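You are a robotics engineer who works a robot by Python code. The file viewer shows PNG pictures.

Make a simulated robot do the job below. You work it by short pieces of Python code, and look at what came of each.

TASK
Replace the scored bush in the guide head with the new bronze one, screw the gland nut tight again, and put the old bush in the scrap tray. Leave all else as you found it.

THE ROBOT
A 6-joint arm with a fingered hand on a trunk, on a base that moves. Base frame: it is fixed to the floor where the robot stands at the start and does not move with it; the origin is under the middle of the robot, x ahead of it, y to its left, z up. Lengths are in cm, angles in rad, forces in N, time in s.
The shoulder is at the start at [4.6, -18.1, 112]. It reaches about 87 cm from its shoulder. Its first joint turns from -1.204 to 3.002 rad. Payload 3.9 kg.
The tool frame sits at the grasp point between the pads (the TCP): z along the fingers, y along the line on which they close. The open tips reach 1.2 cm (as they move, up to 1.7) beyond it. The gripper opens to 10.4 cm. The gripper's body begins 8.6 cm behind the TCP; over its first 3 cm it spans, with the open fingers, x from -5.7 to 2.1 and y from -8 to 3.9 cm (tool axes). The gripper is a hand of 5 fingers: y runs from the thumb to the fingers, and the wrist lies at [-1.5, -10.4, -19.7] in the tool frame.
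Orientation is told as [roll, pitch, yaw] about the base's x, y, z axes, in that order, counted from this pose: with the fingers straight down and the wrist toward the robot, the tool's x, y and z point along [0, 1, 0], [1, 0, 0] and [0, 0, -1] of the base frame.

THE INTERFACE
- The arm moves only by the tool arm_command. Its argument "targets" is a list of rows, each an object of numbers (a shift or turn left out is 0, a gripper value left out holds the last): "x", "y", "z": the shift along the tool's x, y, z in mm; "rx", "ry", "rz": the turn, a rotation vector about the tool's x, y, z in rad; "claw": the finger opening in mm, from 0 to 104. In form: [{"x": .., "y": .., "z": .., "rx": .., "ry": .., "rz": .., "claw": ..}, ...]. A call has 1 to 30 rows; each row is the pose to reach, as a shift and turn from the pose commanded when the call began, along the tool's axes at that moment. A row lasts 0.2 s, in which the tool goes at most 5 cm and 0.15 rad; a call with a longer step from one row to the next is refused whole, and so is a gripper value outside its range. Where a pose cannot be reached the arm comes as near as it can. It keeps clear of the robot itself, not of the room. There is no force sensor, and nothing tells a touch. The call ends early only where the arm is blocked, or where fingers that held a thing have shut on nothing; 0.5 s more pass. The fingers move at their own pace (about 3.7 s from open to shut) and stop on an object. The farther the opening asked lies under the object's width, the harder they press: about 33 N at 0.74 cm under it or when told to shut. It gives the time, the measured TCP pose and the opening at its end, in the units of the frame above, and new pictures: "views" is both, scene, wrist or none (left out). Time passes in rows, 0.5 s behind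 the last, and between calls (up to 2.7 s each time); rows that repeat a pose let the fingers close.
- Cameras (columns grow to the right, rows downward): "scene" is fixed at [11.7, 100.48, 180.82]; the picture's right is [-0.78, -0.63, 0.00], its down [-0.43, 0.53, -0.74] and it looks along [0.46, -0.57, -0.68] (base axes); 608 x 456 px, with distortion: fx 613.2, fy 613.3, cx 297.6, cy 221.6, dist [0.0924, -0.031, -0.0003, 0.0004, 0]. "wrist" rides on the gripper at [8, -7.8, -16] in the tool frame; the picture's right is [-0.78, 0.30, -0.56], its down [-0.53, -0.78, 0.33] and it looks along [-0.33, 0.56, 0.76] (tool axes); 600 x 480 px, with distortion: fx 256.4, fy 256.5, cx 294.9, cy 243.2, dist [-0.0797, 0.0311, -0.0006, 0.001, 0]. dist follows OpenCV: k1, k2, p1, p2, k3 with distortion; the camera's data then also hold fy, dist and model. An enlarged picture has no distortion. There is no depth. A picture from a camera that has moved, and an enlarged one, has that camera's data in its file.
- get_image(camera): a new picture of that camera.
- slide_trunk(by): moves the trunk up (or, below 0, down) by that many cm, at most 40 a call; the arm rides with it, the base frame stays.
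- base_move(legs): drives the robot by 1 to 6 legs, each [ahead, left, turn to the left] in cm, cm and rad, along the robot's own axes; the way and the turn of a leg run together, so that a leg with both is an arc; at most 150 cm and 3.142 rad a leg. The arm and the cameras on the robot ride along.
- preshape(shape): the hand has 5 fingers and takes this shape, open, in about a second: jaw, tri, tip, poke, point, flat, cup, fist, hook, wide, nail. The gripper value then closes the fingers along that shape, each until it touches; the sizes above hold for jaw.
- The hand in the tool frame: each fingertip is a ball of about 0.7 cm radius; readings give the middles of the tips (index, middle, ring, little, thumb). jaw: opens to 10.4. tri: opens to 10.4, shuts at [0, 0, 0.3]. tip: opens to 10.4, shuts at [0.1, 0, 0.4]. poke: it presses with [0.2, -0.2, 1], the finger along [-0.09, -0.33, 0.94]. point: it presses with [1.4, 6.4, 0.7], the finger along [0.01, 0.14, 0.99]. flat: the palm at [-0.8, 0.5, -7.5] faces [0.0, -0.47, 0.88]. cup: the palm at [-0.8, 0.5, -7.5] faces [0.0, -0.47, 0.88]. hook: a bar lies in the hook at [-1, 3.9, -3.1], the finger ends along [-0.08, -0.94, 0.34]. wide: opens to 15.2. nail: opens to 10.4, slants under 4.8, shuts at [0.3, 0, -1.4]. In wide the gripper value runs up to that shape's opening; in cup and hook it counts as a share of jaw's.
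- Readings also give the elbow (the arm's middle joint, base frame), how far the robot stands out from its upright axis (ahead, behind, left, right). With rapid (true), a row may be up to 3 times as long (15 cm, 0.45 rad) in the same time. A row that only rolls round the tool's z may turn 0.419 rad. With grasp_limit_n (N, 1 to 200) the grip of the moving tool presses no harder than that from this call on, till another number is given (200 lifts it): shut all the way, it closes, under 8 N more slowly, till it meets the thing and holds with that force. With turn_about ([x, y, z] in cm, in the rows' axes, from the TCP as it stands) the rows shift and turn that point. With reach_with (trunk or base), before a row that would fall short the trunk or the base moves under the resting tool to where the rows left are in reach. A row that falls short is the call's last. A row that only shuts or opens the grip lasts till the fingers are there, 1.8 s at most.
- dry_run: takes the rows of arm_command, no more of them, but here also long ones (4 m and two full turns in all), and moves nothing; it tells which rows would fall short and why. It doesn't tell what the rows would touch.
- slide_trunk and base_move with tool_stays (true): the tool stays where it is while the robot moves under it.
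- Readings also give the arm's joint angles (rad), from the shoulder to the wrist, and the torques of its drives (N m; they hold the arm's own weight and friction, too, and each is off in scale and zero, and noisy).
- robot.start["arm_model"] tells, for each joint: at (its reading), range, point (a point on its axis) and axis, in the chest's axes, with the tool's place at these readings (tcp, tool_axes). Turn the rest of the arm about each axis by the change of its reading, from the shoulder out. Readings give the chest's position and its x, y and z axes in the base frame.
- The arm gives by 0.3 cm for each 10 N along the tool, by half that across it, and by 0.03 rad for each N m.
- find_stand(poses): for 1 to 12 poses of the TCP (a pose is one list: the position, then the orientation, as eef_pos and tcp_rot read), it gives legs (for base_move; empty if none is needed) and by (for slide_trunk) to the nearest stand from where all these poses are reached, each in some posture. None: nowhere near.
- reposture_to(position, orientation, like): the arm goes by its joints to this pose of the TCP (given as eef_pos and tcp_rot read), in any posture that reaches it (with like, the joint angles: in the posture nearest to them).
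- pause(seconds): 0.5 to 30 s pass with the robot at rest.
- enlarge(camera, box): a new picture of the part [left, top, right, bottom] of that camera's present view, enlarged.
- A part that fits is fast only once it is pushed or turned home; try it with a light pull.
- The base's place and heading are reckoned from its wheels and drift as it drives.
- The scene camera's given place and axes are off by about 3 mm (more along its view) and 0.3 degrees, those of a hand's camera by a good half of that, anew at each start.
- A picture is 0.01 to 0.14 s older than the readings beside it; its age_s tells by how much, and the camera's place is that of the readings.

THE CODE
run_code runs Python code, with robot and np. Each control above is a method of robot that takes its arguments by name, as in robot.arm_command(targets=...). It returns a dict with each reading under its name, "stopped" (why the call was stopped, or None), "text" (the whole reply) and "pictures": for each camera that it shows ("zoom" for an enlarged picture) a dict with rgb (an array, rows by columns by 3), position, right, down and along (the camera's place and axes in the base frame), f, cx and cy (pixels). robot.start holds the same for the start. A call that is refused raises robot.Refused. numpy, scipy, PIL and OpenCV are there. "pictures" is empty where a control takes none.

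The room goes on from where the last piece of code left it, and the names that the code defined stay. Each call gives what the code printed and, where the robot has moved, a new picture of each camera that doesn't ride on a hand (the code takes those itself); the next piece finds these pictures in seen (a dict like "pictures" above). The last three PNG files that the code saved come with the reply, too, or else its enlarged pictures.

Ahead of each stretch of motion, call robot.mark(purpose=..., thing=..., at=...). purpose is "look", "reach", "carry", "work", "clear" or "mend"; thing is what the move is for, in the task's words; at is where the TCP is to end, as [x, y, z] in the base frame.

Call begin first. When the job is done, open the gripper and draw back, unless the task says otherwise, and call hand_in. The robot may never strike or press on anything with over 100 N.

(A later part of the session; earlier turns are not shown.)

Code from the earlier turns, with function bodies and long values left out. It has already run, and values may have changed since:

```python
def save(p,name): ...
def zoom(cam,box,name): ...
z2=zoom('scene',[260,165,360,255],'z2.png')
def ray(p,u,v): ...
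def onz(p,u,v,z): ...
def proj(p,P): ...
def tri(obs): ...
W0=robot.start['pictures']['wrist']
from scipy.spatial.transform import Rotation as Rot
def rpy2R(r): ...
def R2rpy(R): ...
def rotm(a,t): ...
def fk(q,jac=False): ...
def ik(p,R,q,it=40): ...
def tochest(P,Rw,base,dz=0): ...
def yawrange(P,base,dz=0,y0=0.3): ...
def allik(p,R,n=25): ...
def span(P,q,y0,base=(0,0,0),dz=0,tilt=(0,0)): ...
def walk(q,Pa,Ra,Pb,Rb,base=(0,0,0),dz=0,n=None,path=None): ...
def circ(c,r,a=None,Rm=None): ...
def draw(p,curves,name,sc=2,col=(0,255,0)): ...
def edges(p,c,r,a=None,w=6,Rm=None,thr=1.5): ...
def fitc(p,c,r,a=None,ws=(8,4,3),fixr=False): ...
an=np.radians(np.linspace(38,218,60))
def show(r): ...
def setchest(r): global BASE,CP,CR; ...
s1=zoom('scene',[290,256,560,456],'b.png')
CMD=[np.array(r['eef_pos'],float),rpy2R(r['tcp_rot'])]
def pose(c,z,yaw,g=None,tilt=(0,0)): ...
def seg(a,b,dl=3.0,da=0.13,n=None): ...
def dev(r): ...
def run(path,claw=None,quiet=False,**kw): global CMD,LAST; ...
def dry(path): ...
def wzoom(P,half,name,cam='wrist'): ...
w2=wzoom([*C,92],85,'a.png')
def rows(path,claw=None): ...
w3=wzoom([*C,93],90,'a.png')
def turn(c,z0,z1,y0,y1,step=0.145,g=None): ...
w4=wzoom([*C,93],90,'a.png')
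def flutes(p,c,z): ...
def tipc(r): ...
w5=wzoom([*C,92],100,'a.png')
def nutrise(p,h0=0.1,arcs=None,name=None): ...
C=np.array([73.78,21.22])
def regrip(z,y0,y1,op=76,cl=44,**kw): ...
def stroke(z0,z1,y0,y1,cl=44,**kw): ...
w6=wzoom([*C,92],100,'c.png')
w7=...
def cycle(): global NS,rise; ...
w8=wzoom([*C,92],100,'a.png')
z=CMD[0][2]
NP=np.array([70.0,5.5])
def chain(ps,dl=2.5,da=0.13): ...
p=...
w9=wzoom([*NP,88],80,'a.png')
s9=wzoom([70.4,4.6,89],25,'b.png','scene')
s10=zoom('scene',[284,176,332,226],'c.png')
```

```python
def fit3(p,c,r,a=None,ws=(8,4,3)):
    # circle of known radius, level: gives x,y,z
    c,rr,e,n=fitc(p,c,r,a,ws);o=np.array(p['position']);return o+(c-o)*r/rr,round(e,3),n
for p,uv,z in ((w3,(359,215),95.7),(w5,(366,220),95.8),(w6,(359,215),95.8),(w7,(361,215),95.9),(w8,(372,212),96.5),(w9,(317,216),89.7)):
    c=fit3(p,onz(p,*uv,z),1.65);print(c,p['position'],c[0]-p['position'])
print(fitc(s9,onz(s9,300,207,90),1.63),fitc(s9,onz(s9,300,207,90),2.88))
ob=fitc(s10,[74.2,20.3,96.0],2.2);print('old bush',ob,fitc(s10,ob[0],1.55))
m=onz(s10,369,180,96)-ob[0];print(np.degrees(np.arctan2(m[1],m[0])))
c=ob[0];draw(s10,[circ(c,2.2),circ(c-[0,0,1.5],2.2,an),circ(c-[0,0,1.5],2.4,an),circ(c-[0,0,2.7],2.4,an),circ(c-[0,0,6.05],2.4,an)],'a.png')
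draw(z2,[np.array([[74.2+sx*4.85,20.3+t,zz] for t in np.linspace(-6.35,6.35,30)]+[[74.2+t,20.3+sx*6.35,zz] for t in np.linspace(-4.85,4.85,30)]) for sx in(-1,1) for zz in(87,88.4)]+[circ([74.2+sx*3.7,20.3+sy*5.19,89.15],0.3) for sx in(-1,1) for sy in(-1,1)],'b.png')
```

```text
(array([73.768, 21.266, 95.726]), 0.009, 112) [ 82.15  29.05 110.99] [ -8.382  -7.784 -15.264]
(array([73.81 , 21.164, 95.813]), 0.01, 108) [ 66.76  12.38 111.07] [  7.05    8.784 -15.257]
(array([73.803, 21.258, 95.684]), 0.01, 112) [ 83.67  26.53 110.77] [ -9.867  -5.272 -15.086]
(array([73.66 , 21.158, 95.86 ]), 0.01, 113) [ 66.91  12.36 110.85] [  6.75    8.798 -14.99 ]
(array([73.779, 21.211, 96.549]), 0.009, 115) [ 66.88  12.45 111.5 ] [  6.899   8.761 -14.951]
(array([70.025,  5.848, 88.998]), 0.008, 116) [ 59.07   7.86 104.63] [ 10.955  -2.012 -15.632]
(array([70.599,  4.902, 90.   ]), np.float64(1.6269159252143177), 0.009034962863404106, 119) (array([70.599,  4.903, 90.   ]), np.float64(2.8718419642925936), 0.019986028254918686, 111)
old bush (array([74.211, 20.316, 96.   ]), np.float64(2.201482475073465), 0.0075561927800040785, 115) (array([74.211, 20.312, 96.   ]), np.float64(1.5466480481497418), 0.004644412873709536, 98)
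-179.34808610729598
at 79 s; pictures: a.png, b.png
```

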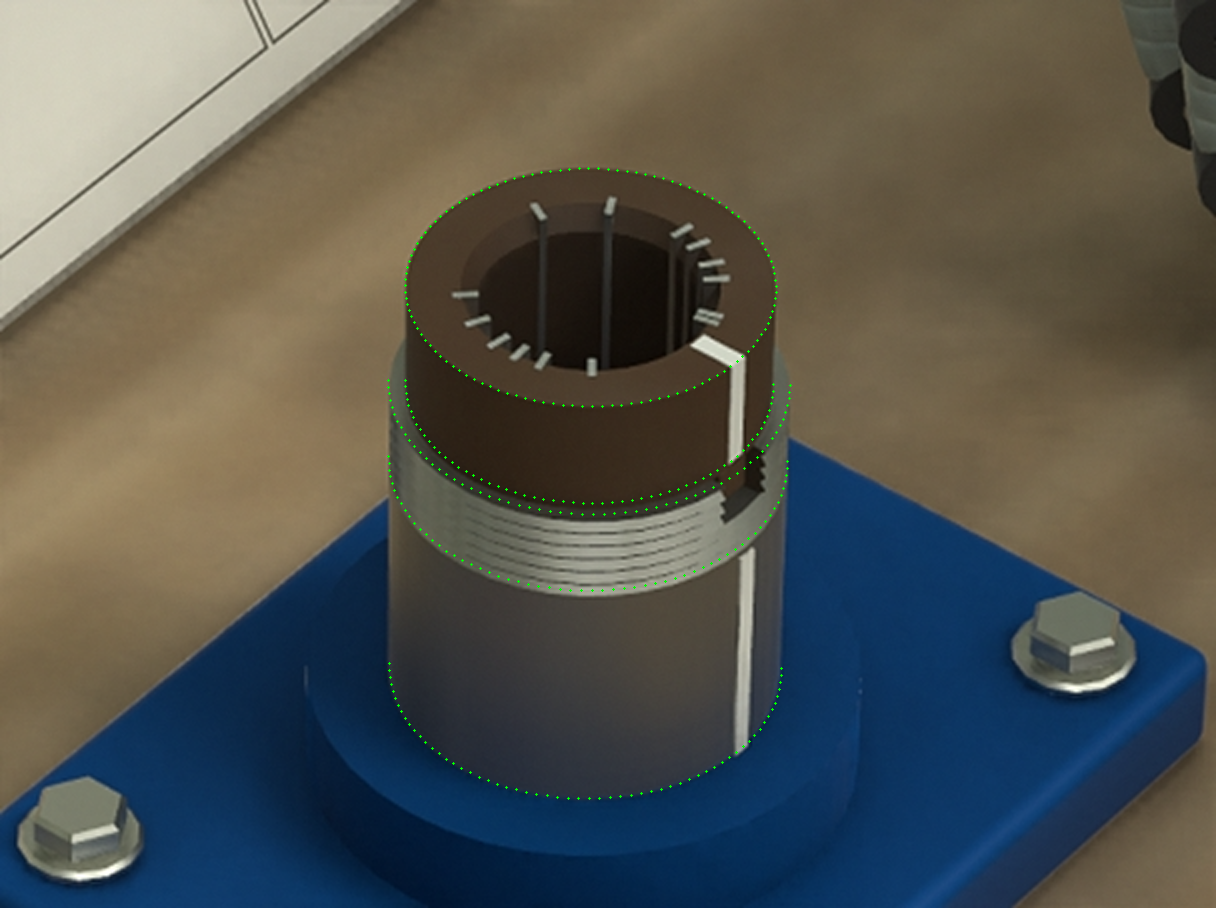

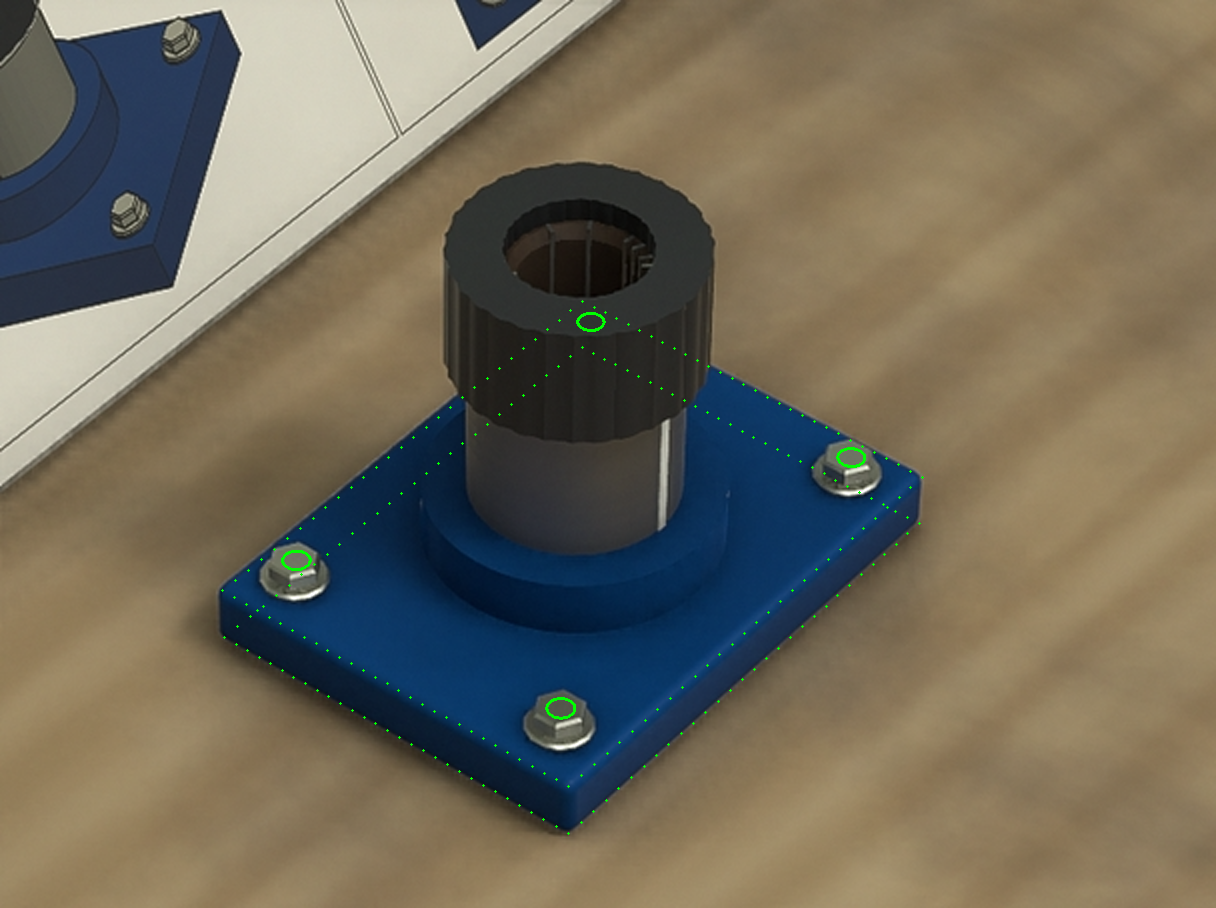

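```python
robot.mark(purpose='clear',thing='gland nut',at=[70,5.5,93])
p=[pose(NP,88.6,0.6),pose(NP,88.6,0.6),pose(NP,90,0.6),pose(NP,93,0.6)]
r=run(p,claw=[44,72,72,72],quiet=True)
robot.mark(purpose='reach',thing='scored bush',at=[73.78,21.21,95.1])
C=np.array([73.77,21.2])
p=chain([pose(NP+[0.6,2.5],96.8,0.62),pose(C+[-1.8,-7.5],99.2,0.66),pose(C+[-0.3,-1.2],99,0.7),pose(C,97.5,0.7),pose(C,95.15,0.7)+(0.8,)],dl=3)
r=run(p,claw=66)
w10=wzoom([*C,93],90,'a.png');s11=zoom('scene',[284,176,332,226],'b.png');s12=wzoom([70.4,4.6,89],25,'c.png','scene')
print(fit3(w10,[*C,95.12],1.565),fit3(w10,[*C,95.12],2.228),fitc(s12,[70.6,4.9,90],1.63))
```

```text
stopped None | t 83.9 pos [73.76, 21.34, 95.04] rot [0.003, -0.001, 0.702] w 6.57
 tips [[0.76, 4.01, 0.35], [-0.81, 3.98, 0.43], [-2.52, -0.64, -5.56], [-3.72, -0.78, -6.19], [-0.01, -3.98, 0.3]]
 q [0.391, 0.52, 0.0, 1.599, 0.918, -1.466, -0.621] tau [9.61, 12.78, 0.26, 8.89, -0.37, 0.98, -0.03]
 base [22.27, 54.8, 0.003] chest [19.33, 54.77, 132.87]
 dev [-0.01  0.14 -0.11] [0.003 0.001 0.002]
(array([73.749, 21.321, 95.101]), 0.006, 95) (array([73.737, 21.327, 95.1  ]), 0.0, 115) (array([70.56 ,  4.881, 90.   ]), np.float64(1.6250244802122886), 0.00926418854594524, 120)
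at 84 s; pictures: scene, a.png, b.png, c.png
```

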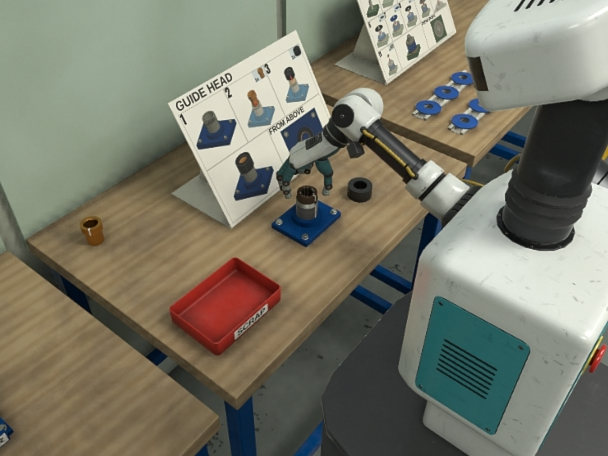

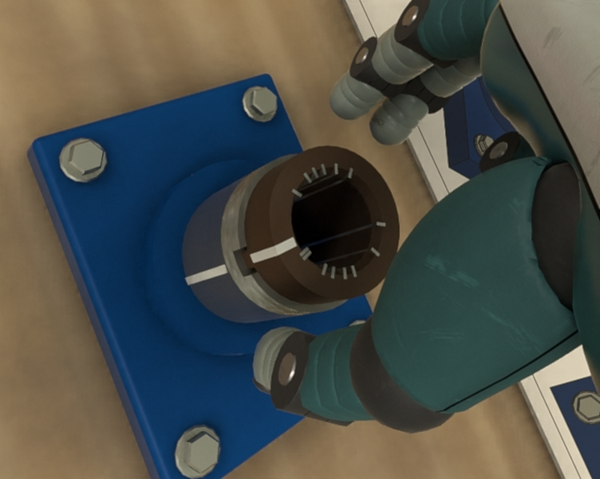

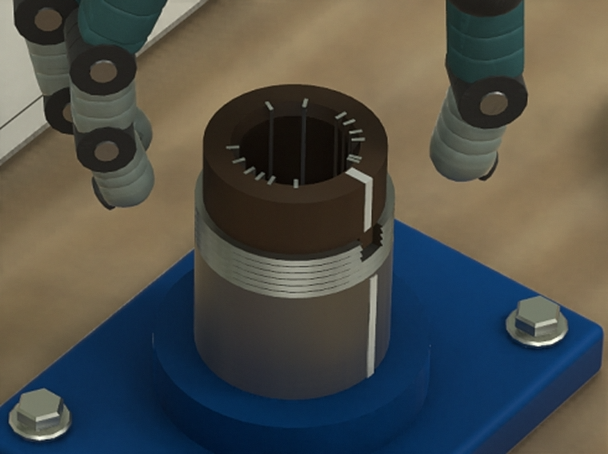

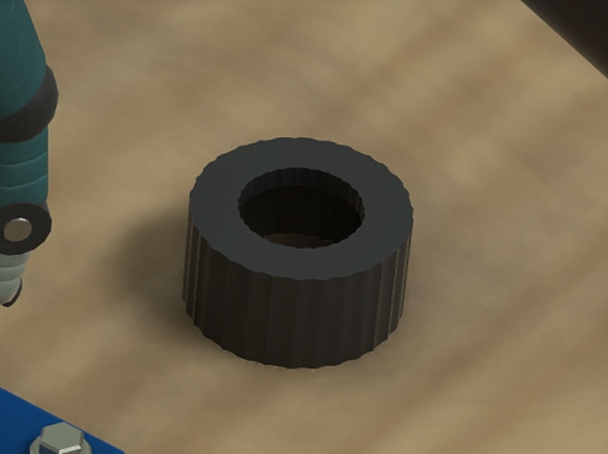

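```python
def inhand(p,P,r=None):
    Rt=camR(p);return Rt.T@(np.array(P)-p['position'])+[8,-7.8,-16]
# camera axes in the tool frame, averaged from readings
def cax(p):
    M=np.array([p['right'],p['down'],p['along']]).T;U,_,V=np.linalg.svd(M);return U@V
MC=Rot.from_matrix([rpy2R(a).T@cax(p) for p,a in ((W0,[0.002,-0.004,-0.001]),(w2,[0.001,0,-1.598]),(w3,[0,-0.002,-1.598]),(w4,[-0.001,0,-0.998]),(w5,[0,0.003,1.705]),(w6,[-0.004,0.005,-1.847]),(w7,[0,-0.01,1.702]),(w9,[-0.002,-0.007,0.607]),(w10,[0.003,-0.001,0.702]))]).mean().as_matrix()
def camR(p): return cax(p)@MC.T
print(inhand(w10,[73.745,21.325,95.1]))
p=[pose(C,94.75,0.7)]*2
r=run(p,claw=[66,30])
w11=wzoom([*C,93],90,'a.png');s13=zoom('scene',[284,176,332,226],'b.png')
f=fit3(w11,[*C,95.12],2.228);print(f,inhand(w11,f[0]))
```

```text
[ 0.073 -0.129  0.08 ]
stopped None | t 85.4 pos [73.79, 21.29, 94.78] rot [0.003, -0.001, 0.702] w 3.17
 tips [[0.91, 2.54, 0.4], [-0.96, 2.43, 0.31], [-2.36, -0.71, -6.02], [-3.63, -0.78, -6.7], [-0.01, -2.65, 0.29]]
 q [0.389, 0.518, 0.0, 1.59, 0.918, -1.459, -0.63] tau [10.56, 11.66, 0.0, 8.53, -0.6, 0.97, -0.08]
 base [22.27, 54.79, 0.003] chest [19.32, 54.75, 132.87]
 dev [0.02 0.09 0.03] [0.003 0.001 0.002]
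(array([73.715, 21.339, 95.085]), 0.004, 88) [ 0.141 -0.04  -0.287]
at 85 s; pictures: scene, a.png, b.png
```

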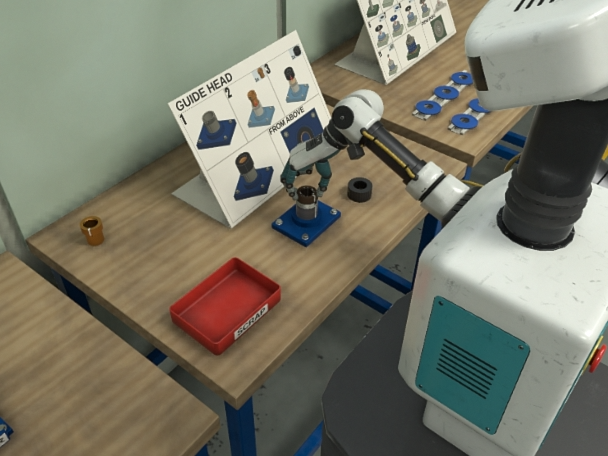

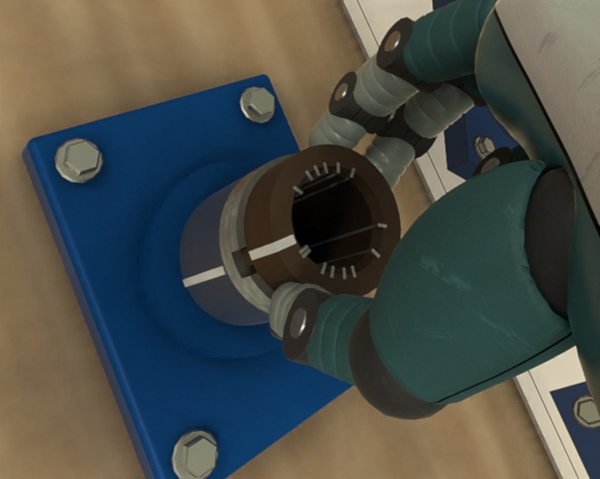

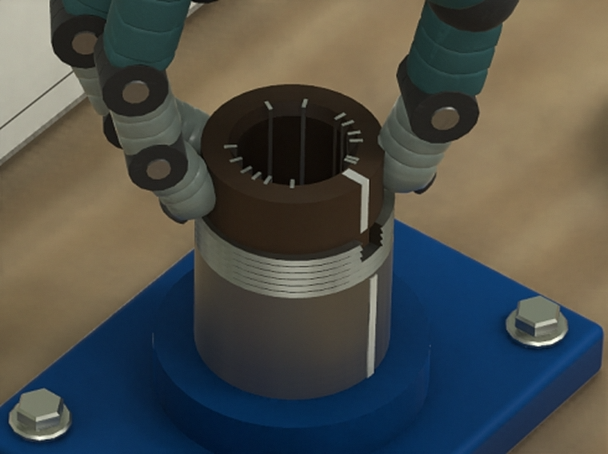

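```python
robot.mark(purpose='carry',thing='scored bush',at=[70,49,91.3])
r=run(seg(CMD,pose(C,96.2,0.7),0.3),claw=28)
w12=wzoom([*C,94],90,'a.png');s14=zoom('scene',[284,170,332,220],'b.png')
f=fit3(w12,[*C,96.45],2.228,ws=(14,8,4,3));print(f,inhand(w12,f[0]))
```

```text
stopped None | t 86.7 pos [73.79, 21.32, 96.17] rot [0.002, -0.001, 0.702] w 3.27
 tips [[0.96, 2.31, 0.38], [-0.76, 2.35, 0.3], [-2.51, -0.48, -6.59], [-3.73, -0.54, -7.07], [-0.02, -2.71, 0.28]]
 q [0.4, 0.531, 0.0, 1.621, 0.927, -1.487, -0.6] tau [11.19, 12.75, 0.21, 8.9, -0.35, 1.06, -0.01]
 base [22.27, 54.8, 0.003] chest [19.35, 54.74, 132.87]
 dev [ 0.02  0.12 -0.03] [0.002 0.001 0.002]
(array([73.632, 21.335, 96.589]), 0.007, 100) [ 0.17  -0.125 -0.252]
at 87 s; pictures: scene, a.png, b.png
```

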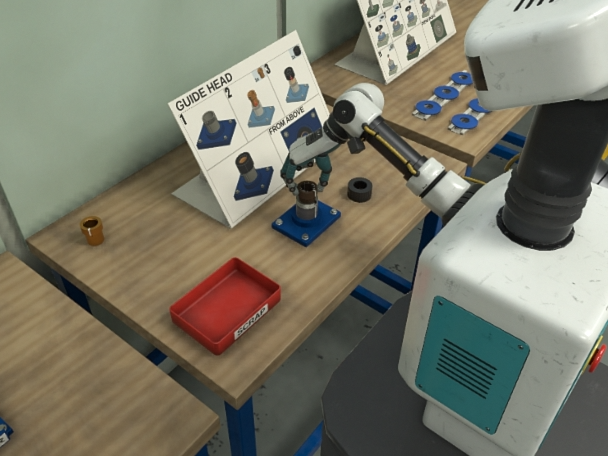

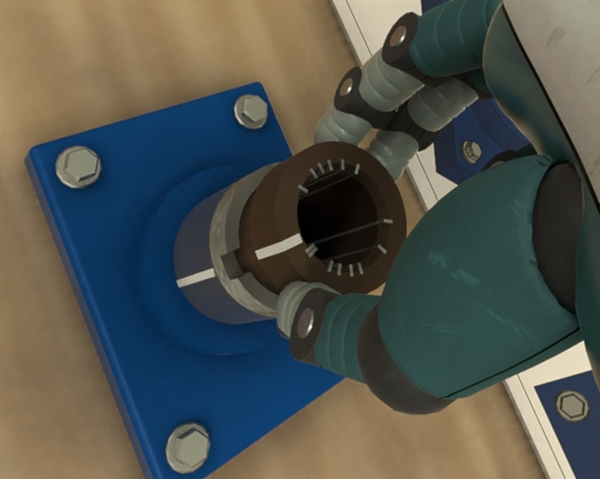

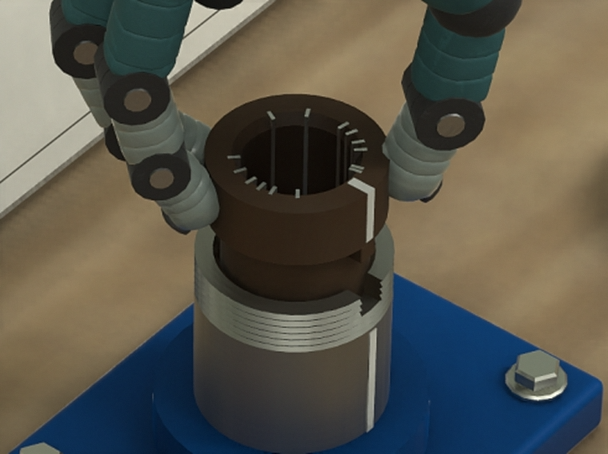

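```python
TP=np.array([70.2,49.3])
p=chain([pose(C,98.8,0.7)+(0.55,),pose(C+[0,0.5],100,0.72)+(1.3,),pose(C+[-0.7,5],100.2,0.78),pose(TP+[0.8,-7],98.5,0.95)+(3.5,),pose(TP+[0.1,-1.5],96.3,1.0),pose(TP,93,1.0)+(1.8,)])
print(len(p));dry(p+[pose(TP,91.2,1.0)])
t=robot.dry_run(targets=rows(p+[pose(TP,91.2,1.0)]))['text']
if t.startswith('every'):
    r=run(p,claw=28)
    w13=wzoom([*TP,90],130,'a.png');s15=wzoom([70.6,48.5,91],45,'b.png','scene');s16=zoom('scene',[284,176,332,226],'c.png')
    f=fit3(w13,[*TP,93.25],2.228,ws=(10,6,4,3));print(f,inhand(w13,f[0]))
```

```text
20
would fall short: row 17, 18, 19, 20, 21 (row 17: the arm would meet the robot's body; short by 2.2 cm and 0.017 rad; another posture of the arm reaches the last pose; with reach_with the robot looks for a place from which the rows are in reach)
fingertips at the last pose, as now bent (base frame): [[70.7, 51.9, 90.8], [72.2, 51.0, 90.8], [72.0, 47.6, 97.7], [73.0, 47.0, 98.3], [68.7, 47.2, 90.9]]
at 87 s; pictures: scene
```

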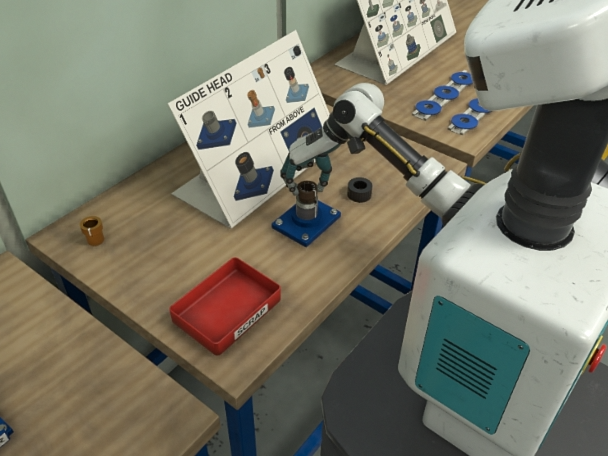

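```python
def traypath(TP,yw):
    return chain([pose(C,98.8,0.7)+(0.55,),pose(C+[0,0.5],100,0.75)+(1.3,),pose(C+[-0.5,5],100.2,0.85),pose(TP+[0.5,-7],98,yw-0.1)+(3.5,),pose(TP+[0.1,-1.5],95.8,yw),pose(TP,93,yw)+(1.8,)])
for TP_,yw in (([71.5,49],1.2),([71.5,49],1.35),([72,48],1.3),([72,47.5],1.2),([71,49.5],1.45)):
    TP_=np.array(TP_);print(TP_,yw,robot.dry_run(targets=rows(traypath(TP_,yw)+[pose(TP_,91.2,yw)]))['text'][:150])
```

```text
[71.5 49. ] 1.2 would fall short: row 19, 20 (row 19: the arm would meet the robot's body; short by 1.1 cm and 0.0 rad; another posture of the arm reaches the last po
[71.5 49. ] 1.35 every row is in reach
fingertips at the last pose, as now bent (base frame): [[71.1, 51.7, 90.8], [72.8, 51.3, 90.8], [73.8, 48.1, 97.7], [75.0, 47.8,
[72 48] 1.3 every row is in reach
fingertips at the last pose, as now bent (base frame): [[71.8, 50.7, 90.8], [73.4, 50.2, 90.8], [74.3, 47.0, 97.7], [75.4, 46.7,
[72.  47.5] 1.2 every row is in reach
fingertips at the last pose, as now bent (base frame): [[72.0, 50.2, 90.8], [73.6, 49.6, 90.8], [74.1, 46.3, 97.7], [75.3, 45.8,
[71.  49.5] 1.45 every row is in reach
fingertips at the last pose, as now bent (base frame): [[70.4, 52.1, 90.8], [72.1, 51.9, 90.8], [73.4, 48.8, 97.7], [74.6, 48.7,
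at 87 s; pictures: scene
```

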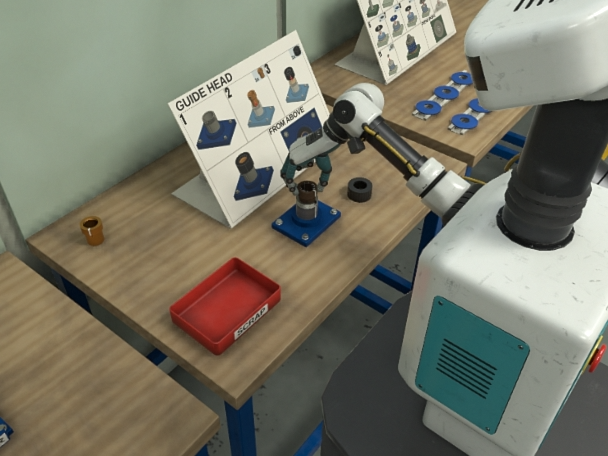

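```python
TP=np.array([71.3,48.5]);YT=1.36
robot.mark(purpose='carry',thing='scored bush',at=[71.3,48.5,91.2])
p=traypath(TP,YT)+[pose(TP,z,YT) for z in (92.1,91.6,91.3)]
t=robot.dry_run(targets=rows(p))['text'];print(len(p),t[:100])
if t.startswith('every'):
    r=run(p,claw=28)
    w13=wzoom([*TP,90],110,'a.png');s15=wzoom([71.8,47.6,90],30,'b.png','scene');s16=zoom('scene',[284,176,332,226],'c.png')
    f=fit3(w13,[*TP,91.5],2.228,ws=(10,6,4,3));print(f,inhand(w13,f[0]))
```

```text
22 every row is in reach
fingertips at the last pose, as now bent (base frame): [[70.9, 51.2, 90.9], [7
stopped None | t 91.6 pos [71.43, 48.57, 91.37] rot [0.0, -0.003, 1.359] w 3.28
 tips [[0.96, 2.31, 0.38], [-0.97, 2.47, 0.45], [-2.56, -0.53, -6.5], [-3.73, -0.54, -7.07], [-0.02, -2.71, 0.28]]
 q [0.454, -0.169, 0.0, 1.543, 0.478, -1.782, -1.145] tau [11.67, -3.36, 0.0, 10.38, 0.11, 0.5, -0.02]
 base [22.27, 54.8, 0.003] chest [19.33, 54.93, 132.86]
 dev [0.13 0.07 0.07] [ 0.003 -0.001 -0.001]
(array([71.095, 48.51 , 91.721]), 0.008, 95) [ 0.166 -0.152 -0.295]
at 92 s; pictures: scene, a.png, b.png, c.png
```

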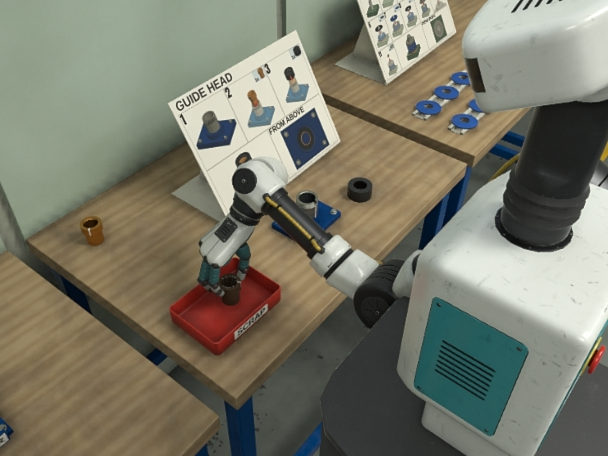

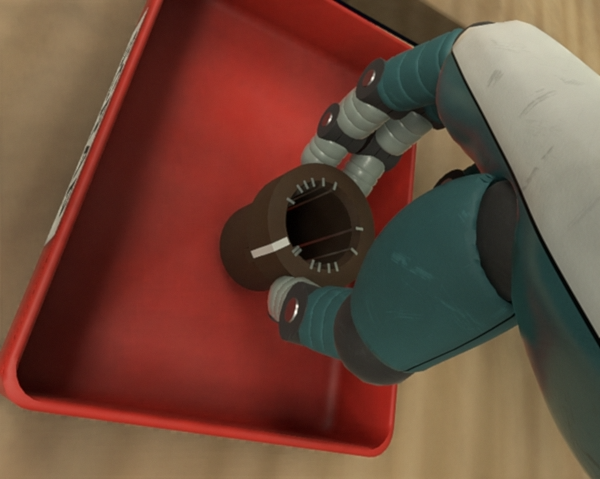

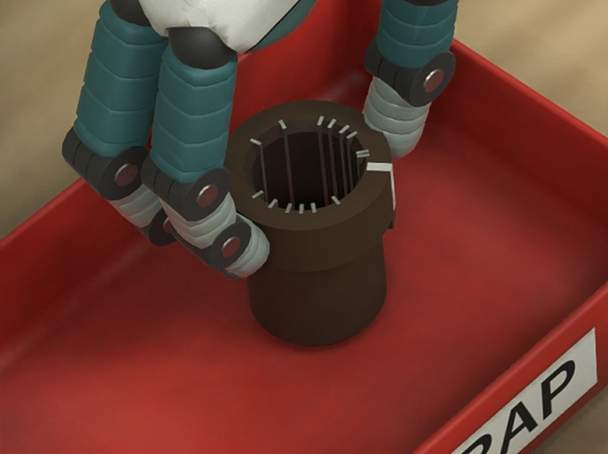

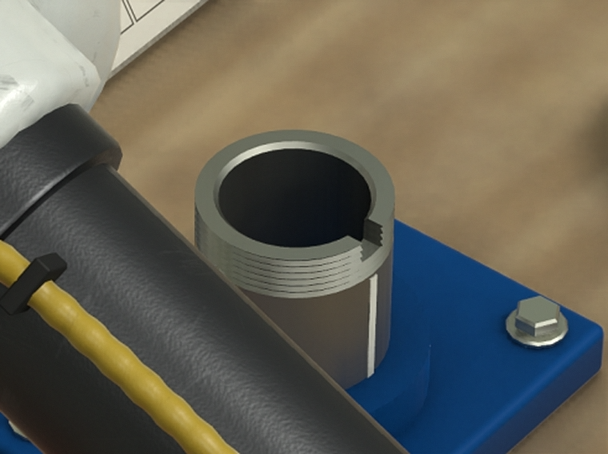

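```python
setchest(r);qn=np.array(r['joint angles'])
hb=fitc(s16,[74.21,20.31,94.42],2.4,np.radians(np.linspace(-160,160,100)));print('housing',hb,fitc(s16,hb[0],2.05,ws=(3,2)),fitc(s16,hb[0]-[0,0,.15],1.9,np.radians(np.linspace(220,400,60)),ws=(3,2)))
NB=np.array([105.9,54.4])
for M,ym in (([88,50,100],0.5),([90,50,100],0.35),([90,44,100],0.2),([86,40,100],0.1)):
  q1=walk(qn,[*TP,91.3],rpy2R([0,0,YT]),[*TP,96],rpy2R([0,0,YT]),BASE)
  q1=walk(q1,[*TP,96],rpy2R([0,0,YT]),M,rpy2R([0,0,ym]),BASE);print(M,ym,q1)
  if q1 is None: continue
  for H in (0.85,0.95,1.05):
    q=q1
    for h in np.linspace(0,H,20):
        q2,ok=ik(*tochest(M,rpy2R([0,0,ym]),(BASE[0],BASE[1],h)),q)
        if not ok: print('  fail at',h);break
        q=q2
    if ok: print('  ',H,q,walk(q,M,rpy2R([0,0,ym]),[*NB,90.7],rpy2R([0,0,0.15]),(BASE[0],BASE[1],H)))
print(robot.find_stand(poses=[[105.9,54.4,90.7,0,0,0.15],[105.9,54.4,97,0,0,0.15]])['text'])
```

```text
housing (array([74.212, 20.315, 94.42 ]), np.float64(2.3975371529600196), 0.006891853209023857, 98) (array([74.21 , 20.314, 94.42 ]), np.float64(1.9548221925437619), 0.006639432004401202, 104) (array([74.237, 20.287, 94.27 ]), np.float64(1.8248859776624402), 0.001677504738668345, 60)
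[88, 50, 100] 0.5 [ 0.842 -0.249  0.     1.058  0.055 -1.303 -0.363]
  fail at 0.8052631578947369
  fail at 0.7999999999999999
  fail at 0.8289473684210527
[90, 50, 100] 0.35 [ 0.897 -0.262  0.     0.931 -0.047 -1.203 -0.195]
  fail at 0.85
  fail at 0.85
  fail at 0.8842105263157896
[90, 44, 100] 0.2 [ 0.858 -0.184  0.     1.013 -0.062 -1.231 -0.099]
  fail at 0.7605263157894737
  fail at 0.7999999999999999
  fail at 0.7736842105263159
[86, 40, 100] 0.1 [ 0.707 -0.148  0.     1.295 -0.088 -1.357 -0.051]
  fail at 0.6710526315789473
  fail at 0.7
  fail at 0.6631578947368422
legs: [[0.0, -7.5, 0.0], [0.0, 0.0, 1.047]]
by: -30.0
at 92 s; pictures: scene
```

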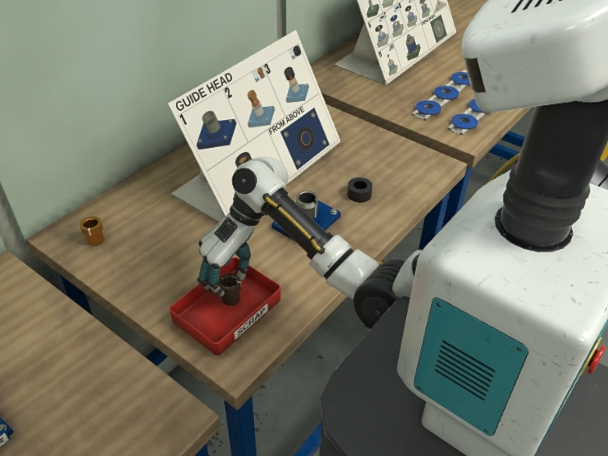

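```python
for z in (95,100,105,110):
    P=np.array([onz(s1,u,v,z) for u,v in [(90,272),(63,331),(73,402),(240,103)]])[:,:2]-[22.75,53.9];print(z,P.round(1).tolist(),np.hypot(*P.T).round(1))
def equiv(P,yw,B):
    d=Rot.from_euler('z',BASE[2]-B[2]).apply(np.array(P)-[B[0],B[1],0])+[BASE[0],BASE[1],0];return pose(d[:2],d[2],yw+BASE[2]-B[2])
for B in ((24.8,54.8,0.72),(24.8,54.8,0.78),(24.3,54.8,0.8)):
    p=[pose(TP,96,YT),pose([90,50],99,0.35),equiv([90,50,99],0.35,(23.5,54.8,0.39)),equiv([90,50,99],0.35,B),equiv([*NB,96],0.1,B),equiv([*NB,90.6],0.1,B),equiv([NB[0]+1,NB[1],90.6],0.1,B)]
    print(B,robot.dry_run(targets=rows(p))['text'][:200]);print(ik(*tochest([*NB,90.6],rpy2R([0,0,0.1]),B),np.array([1,0.5,0,0.8,0,-1,0.]),100))
```

```text
95 [[20.6, -0.6], [19.2, 4.3], [15.5, 8.1], [20.8, -20.6]] [20.6 19.7 17.5 29.2]
100 [[18.8, 2.1], [17.5, 6.8], [14.0, 10.3], [18.9, -16.7]] [18.9 18.7 17.4 25.2]
105 [[16.9, 4.9], [15.7, 9.2], [12.4, 12.5], [17.1, -12.8]] [17.6 18.2 17.7 21.3]
110 [[15.1, 7.6], [13.9, 11.7], [10.9, 14.8], [15.2, -8.9]] [16.9 18.2 18.4 17.6]
(24.8, 54.8, 0.72) would fall short: row 7 (row 7: the arm is stretched; short by 0.3 cm and 0.0 rad; the last pose is in reach with the trunk moved by -15.0 cm; with reach_with the robot looks for a place from which th
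(array([ 0.912,  0.424,  0.   ,  0.451,  0.064, -0.788,  0.326]), True)
(24.8, 54.8, 0.78) every row is in reach
fingertips at the last pose, as now bent (base frame): [[83.1, -3.7, 90.1], [81.9, -5.1, 90.1], [78.6, -4.6, 97.0], [77.9, -5.5, 97.6], [78.5, -1.2, 90.2]]
(array([ 0.787,  0.5  ,  0.   ,  0.625,  0.132, -0.865,  0.365]), True)
(24.3, 54.8, 0.8) every row is in reach
fingertips at the last pose, as now bent (base frame): [[82.2, -5.3, 90.1], [81.1, -6.6, 90.1], [77.8, -6.1, 97.0], [77.1, -7.0, 97.6], [77.7, -2.7, 90.2]]
(array([ 0.794,  0.522,  0.   ,  0.597,  0.147, -0.85 ,  0.36 ]), True)
at 92 s; pictures: scene
```

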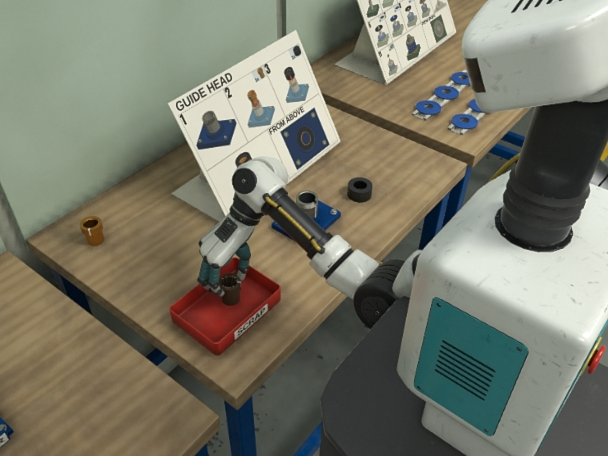

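```python
r=run([pose(TP,91.1,YT),pose(TP,90.95,YT)],claw=28,quiet=True);print(dev(r),r['joint torques'])
robot.mark(purpose='clear',thing='scored bush',at=[71.3,48.5,95])
r=run([pose(TP,90.95,YT),pose(TP,92.3,YT),pose(TP+[0.3,0],95,YT)],claw=66,quiet=True)
robot.mark(purpose='reach',thing='new bronze bush',at=[105.9,54.4,90.7])
p=chain([pose(TP+[5,0],97.5,1.25),pose([90,50],99,0.35)],dl=3)
t=robot.dry_run(targets=rows(p))['text'];print(len(p),t[:100])
if t.startswith('every'):
    r=run(p,claw=70)
    W=robot.get_image(camera='wrist')['pictures']['wrist'];save(W,'a.png')
    w14=wzoom([*NB,89],45,'b.png');s17=wzoom([71.8,47.6,90],30,'c.png','scene')
```

```text
(array([0.03, 0.21, 0.3 ]), array([ 0.004, -0.002, -0.001])) [9.81, -2.77, 0.12, 7.03, -0.17, 0.3, -0.1]
9 every row is in reach
fingertips at the last pose, as now bent (base frame): [[93.4, 52.4, 98.7], [9
stopped None | t 97.1 pos [90.06, 50.19, 98.95] rot [-0.001, -0.003, 0.352] w 7.09
 tips [[0.89, 4.13, 0.43], [-0.86, 4.19, 0.41], [-2.45, -0.78, -5.5], [-3.6, -0.85, -6.15], [-0.08, -4.27, 0.28]]
 q [0.88, -0.269, 0.0, 0.934, -0.058, -1.185, -0.197] tau [14.34, -3.09, 0.54, 9.59, -0.9, 1.01, -0.1]
 base [22.27, 54.8, 0.003] chest [19.46, 54.9, 132.75]
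 dev [ 0.06  0.19 -0.05] [ 0.    -0.003  0.002]
at 97 s; pictures: scene, a.png, b.png, c.png
```

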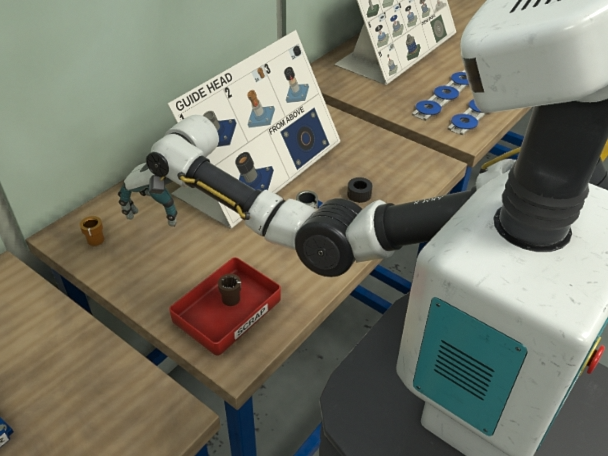

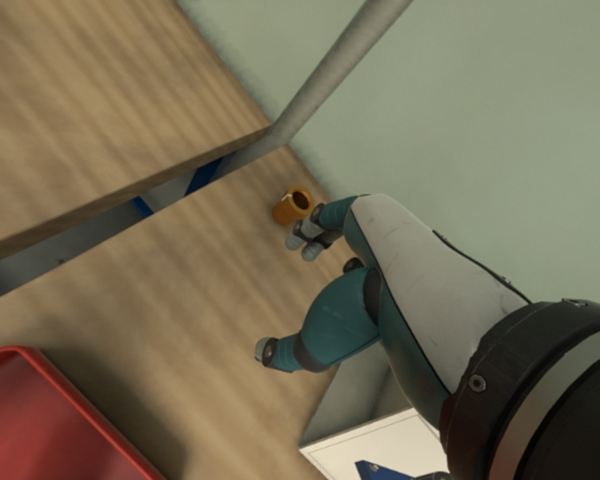

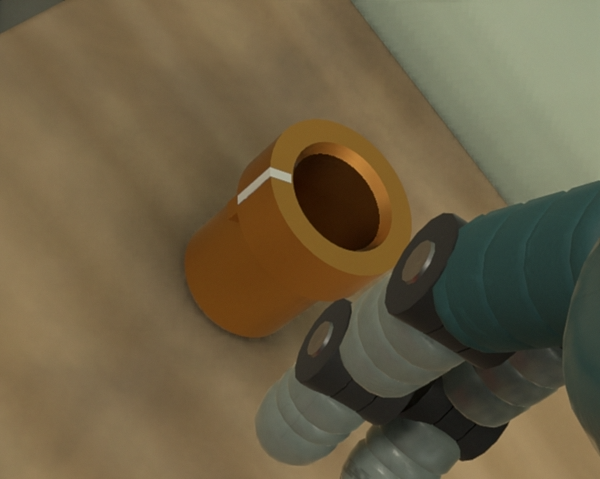

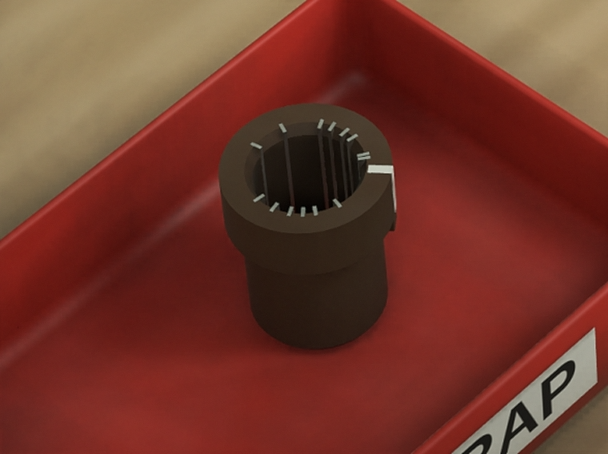

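```python
print(fit3(w14,onz(w14,341,198,91.15),2.228))
def leg(d,th,h0):
    k=(th/2)/np.sin(th/2);v=Rot.from_euler('z',-h0-th/2).apply([d[0],d[1],0])*k;return [float(v[0]),float(v[1]),float(th)]
r=robot.base_move(legs=[leg([2.5,0],0.79,0.003)],tool_stays=True);show(r)
w15=wzoom([*NB,89],45,'b.png')
```

```text
(array([105.795,  54.769,  91.332]), 0.001, 112)
stopped None | t 103.7 pos [89.93, 49.82, 99.01] rot [0.003, 0.001, 0.345] w 7.09
 tips [[0.89, 4.13, 0.43], [-0.86, 4.19, 0.41], [-2.45, -0.78, -5.5], [-3.6, -0.85, -6.15], [-0.08, -4.27, 0.28]]
 q [-0.236, 1.183, 0.0, 1.932, 0.62, -1.047, 0.935] tau [5.89, 19.98, 0.42, 3.63, -1.72, 0.59, -0.14]
 base [24.89, 55.32, 0.79] chest [22.96, 52.69, 132.83]
at 104 s; pictures: scene, b.png
```

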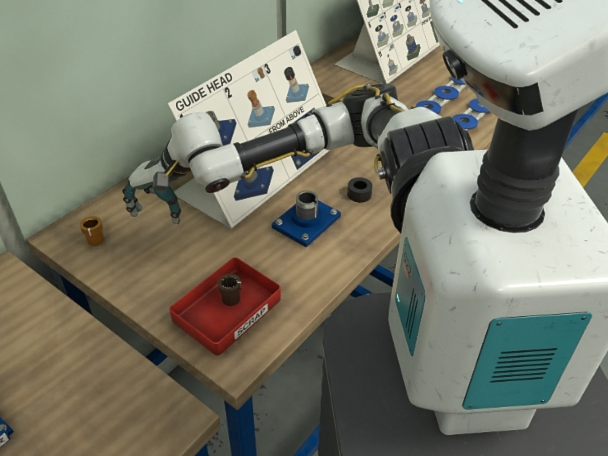

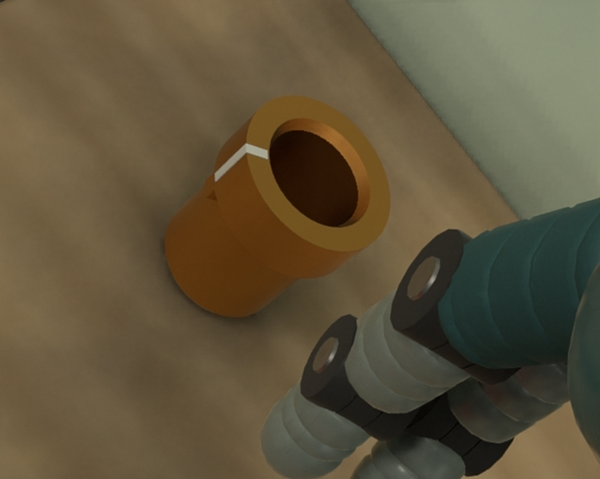

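```python
setchest(r);CMD=[np.array(r['eef_pos'],float),rpy2R([0,0,r['tcp_rot'][2]])]
f=fit3(w15,onz(w15,318,173,91.2),2.228);print(f);NB=f[0][:2];YG=-0.05
p=chain([pose(NB+[-3,-0.8],96,0.02)+(3,),pose(NB,93.8,YG)+(1.5,)])
t=robot.dry_run(targets=rows(p+[pose(NB,90.7,YG)]))['text'];print(len(p),t[:150])
if t.startswith('every'):
    r=run(p,claw=66)
    w16=wzoom([*NB,90],70,'a.png');s18=zoom('scene',[62,200,122,250],'b.png')
    f=fit3(w16,[*NB,91.2],2.228,ws=(16,8,4,3));print(f,inhand(w16,f[0]),fit3(w16,f[0],1.565,ws=(4,3)))
```

```text
(array([105.799,  55.502,  91.175]), 0.001, 118)
8 every row is in reach
fingertips at the last pose, as now bent (base frame): [[110.2, 56.2, 90.3], [110.1, 54.4, 90.3], [105.2, 53.1, 96.2], [105.0, 5
stopped None | t 105.9 pos [105.92, 55.48, 93.44] rot [0.001, 0.01, -0.049] w 6.75
 tips [[0.93, 4.02, 0.45], [-0.87, 4.07, 0.44], [-2.45, -0.78, -5.5], [-3.6, -0.85, -6.15], [0.0, -4.15, 0.31]]
 q [0.754, 0.49, 0.0, 0.789, 0.017, -1.045, 0.583] tau [12.66, 12.84, 0.16, 9.31, -1.82, 0.92, -0.04]
 base [24.89, 55.33, 0.79] chest [23.15, 52.78, 132.87]
 dev [ 0.12 -0.02 -0.36] [0.001 0.01  0.001]
(array([105.546,  55.378,  91.17 ]), 0.0, 117) [ 0.047 -0.353  2.388] (array([105.564,  55.36 ,  91.136]), 0.0, 120)
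at 106 s; pictures: scene, a.png, b.png
```

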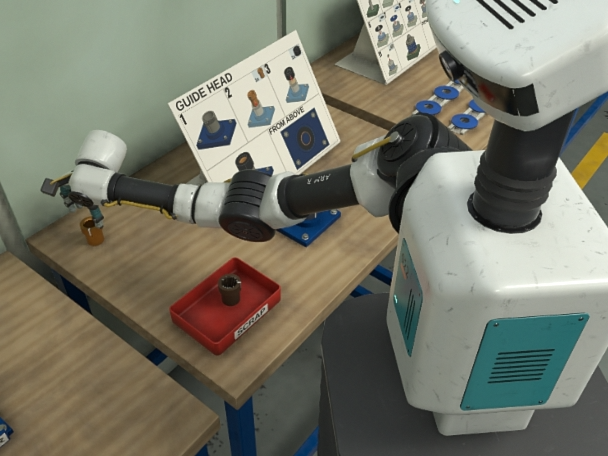

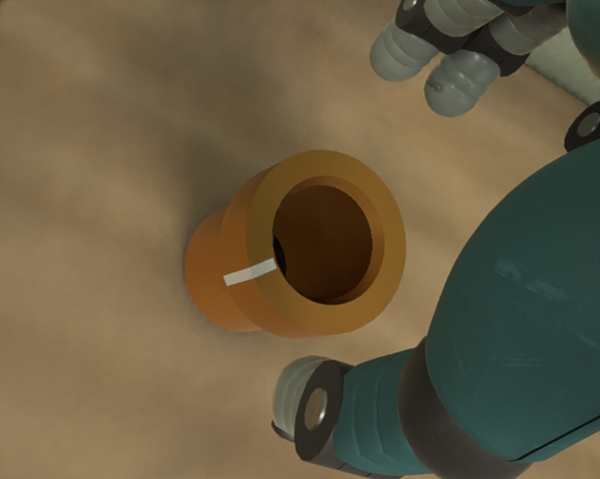

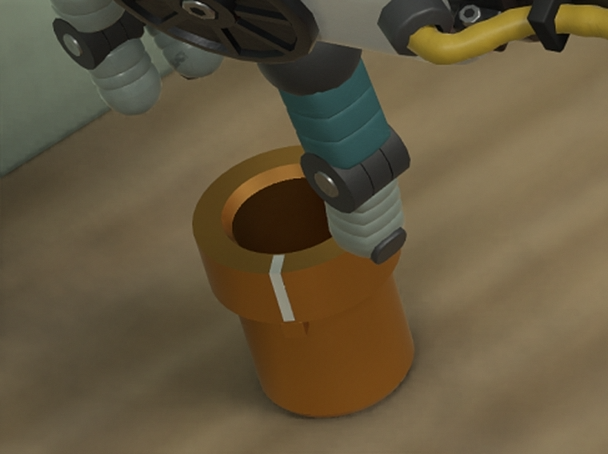

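```python
d=camR(w16)@np.array([-0.04,-0.23,2.73]);T=CMD[0]+d;print(T)
r=run(seg(CMD,pose(T[:2],T[2],YG,tilt=(0,-0.006)),0.9),claw=58)
w17=wzoom([*NB,90],70,'a.png');s18=zoom('scene',[62,200,122,250],'b.png')
f=fit3(w17,f[0],2.228,ws=(10,6,4,3));print(f,inhand(w17,f[0]),R2rpy(camR(w17)))
```

```text
[105.541  55.478  91.072]
stopped None | t 107.8 pos [105.86, 55.5, 91.1] rot [0.001, -0.002, -0.05] w 5.81
 tips [[0.84, 3.62, 0.33], [-0.93, 3.59, 0.33], [-2.5, -0.75, -5.65], [-3.55, -0.83, -6.12], [-0.06, -3.74, 0.27]]
 q [0.744, 0.473, 0.0, 0.726, -0.012, -0.965, 0.606] tau [12.06, 12.62, 0.26, 9.29, -1.58, 0.84, -0.11]
 base [24.89, 55.32, 0.79] chest [23.14, 52.78, 132.87]
 dev [0.32 0.02 0.03] [0.001 0.004 0.   ]
(array([105.736,  55.526,  91.219]), 0.0, 104) [-0.006 -0.165 -0.042] [-0.002 -0.003 -0.048]
at 108 s; pictures: scene, a.png, b.png
```

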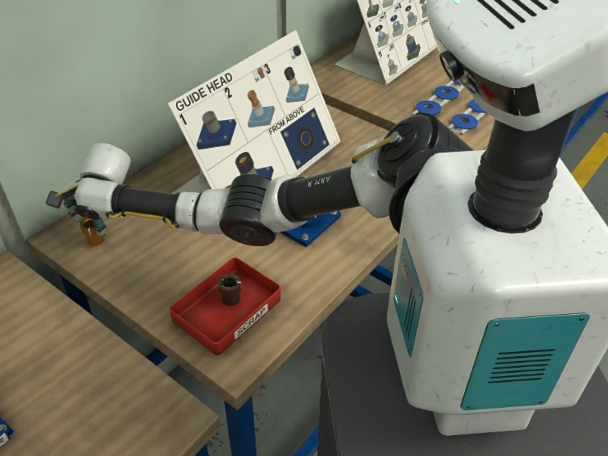

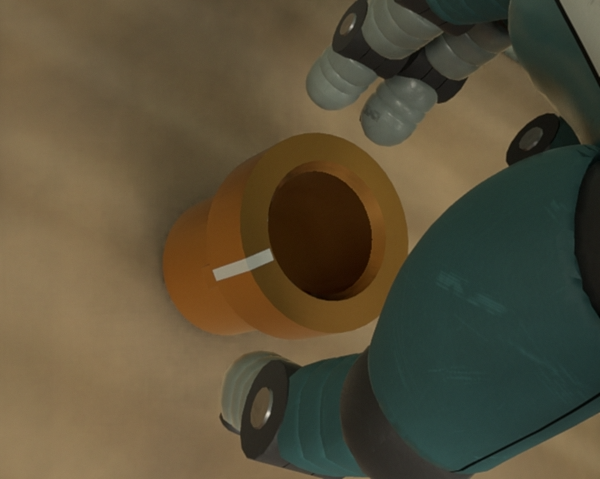

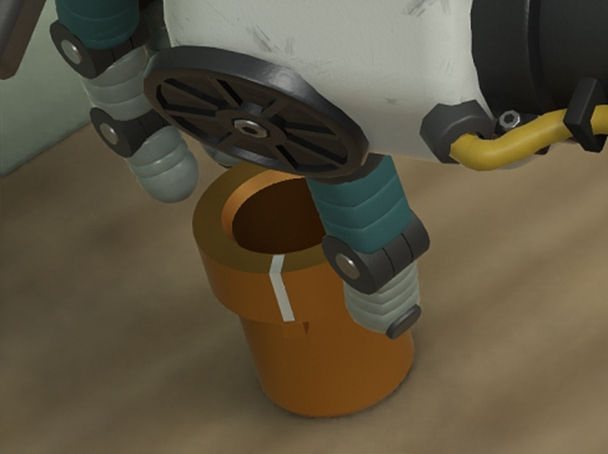

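```python
T=CMD[0]+[-0.03,-0.05,-0.28]
r=run([(T,CMD[1])]*2,claw=[58,29])
w18=wzoom([*NB,90],70,'a.png');s19=zoom('scene',[62,200,122,250],'b.png')
f=fit3(w18,f[0],2.228,ws=(10,6,4,3));print(f,inhand(w18,f[0]),R2rpy(camR(w18)))
```

```text
stopped None | t 109.3 pos [105.76, 55.5, 90.81] rot [0.0, -0.004, -0.05] w 3.23
 tips [[0.93, 2.47, 0.41], [-0.93, 2.43, 0.31], [-2.51, -0.67, -6.21], [-3.61, -0.88, -6.79], [-0.07, -2.62, 0.25]]
 q [0.744, 0.471, 0.0, 0.717, -0.012, -0.956, 0.607] tau [12.89, 12.86, 0.16, 9.23, -1.82, 0.84, -0.07]
 base [24.89, 55.32, 0.79] chest [23.17, 52.78, 132.87]
 dev [0.25 0.07 0.02] [-0.     0.002 -0.   ]
(array([105.785,  55.484,  91.262]), 0.002, 85) [ 0.095 -0.086 -0.377] [-0.002 -0.002 -0.049]
at 109 s; pictures: scene, a.png, b.png
```

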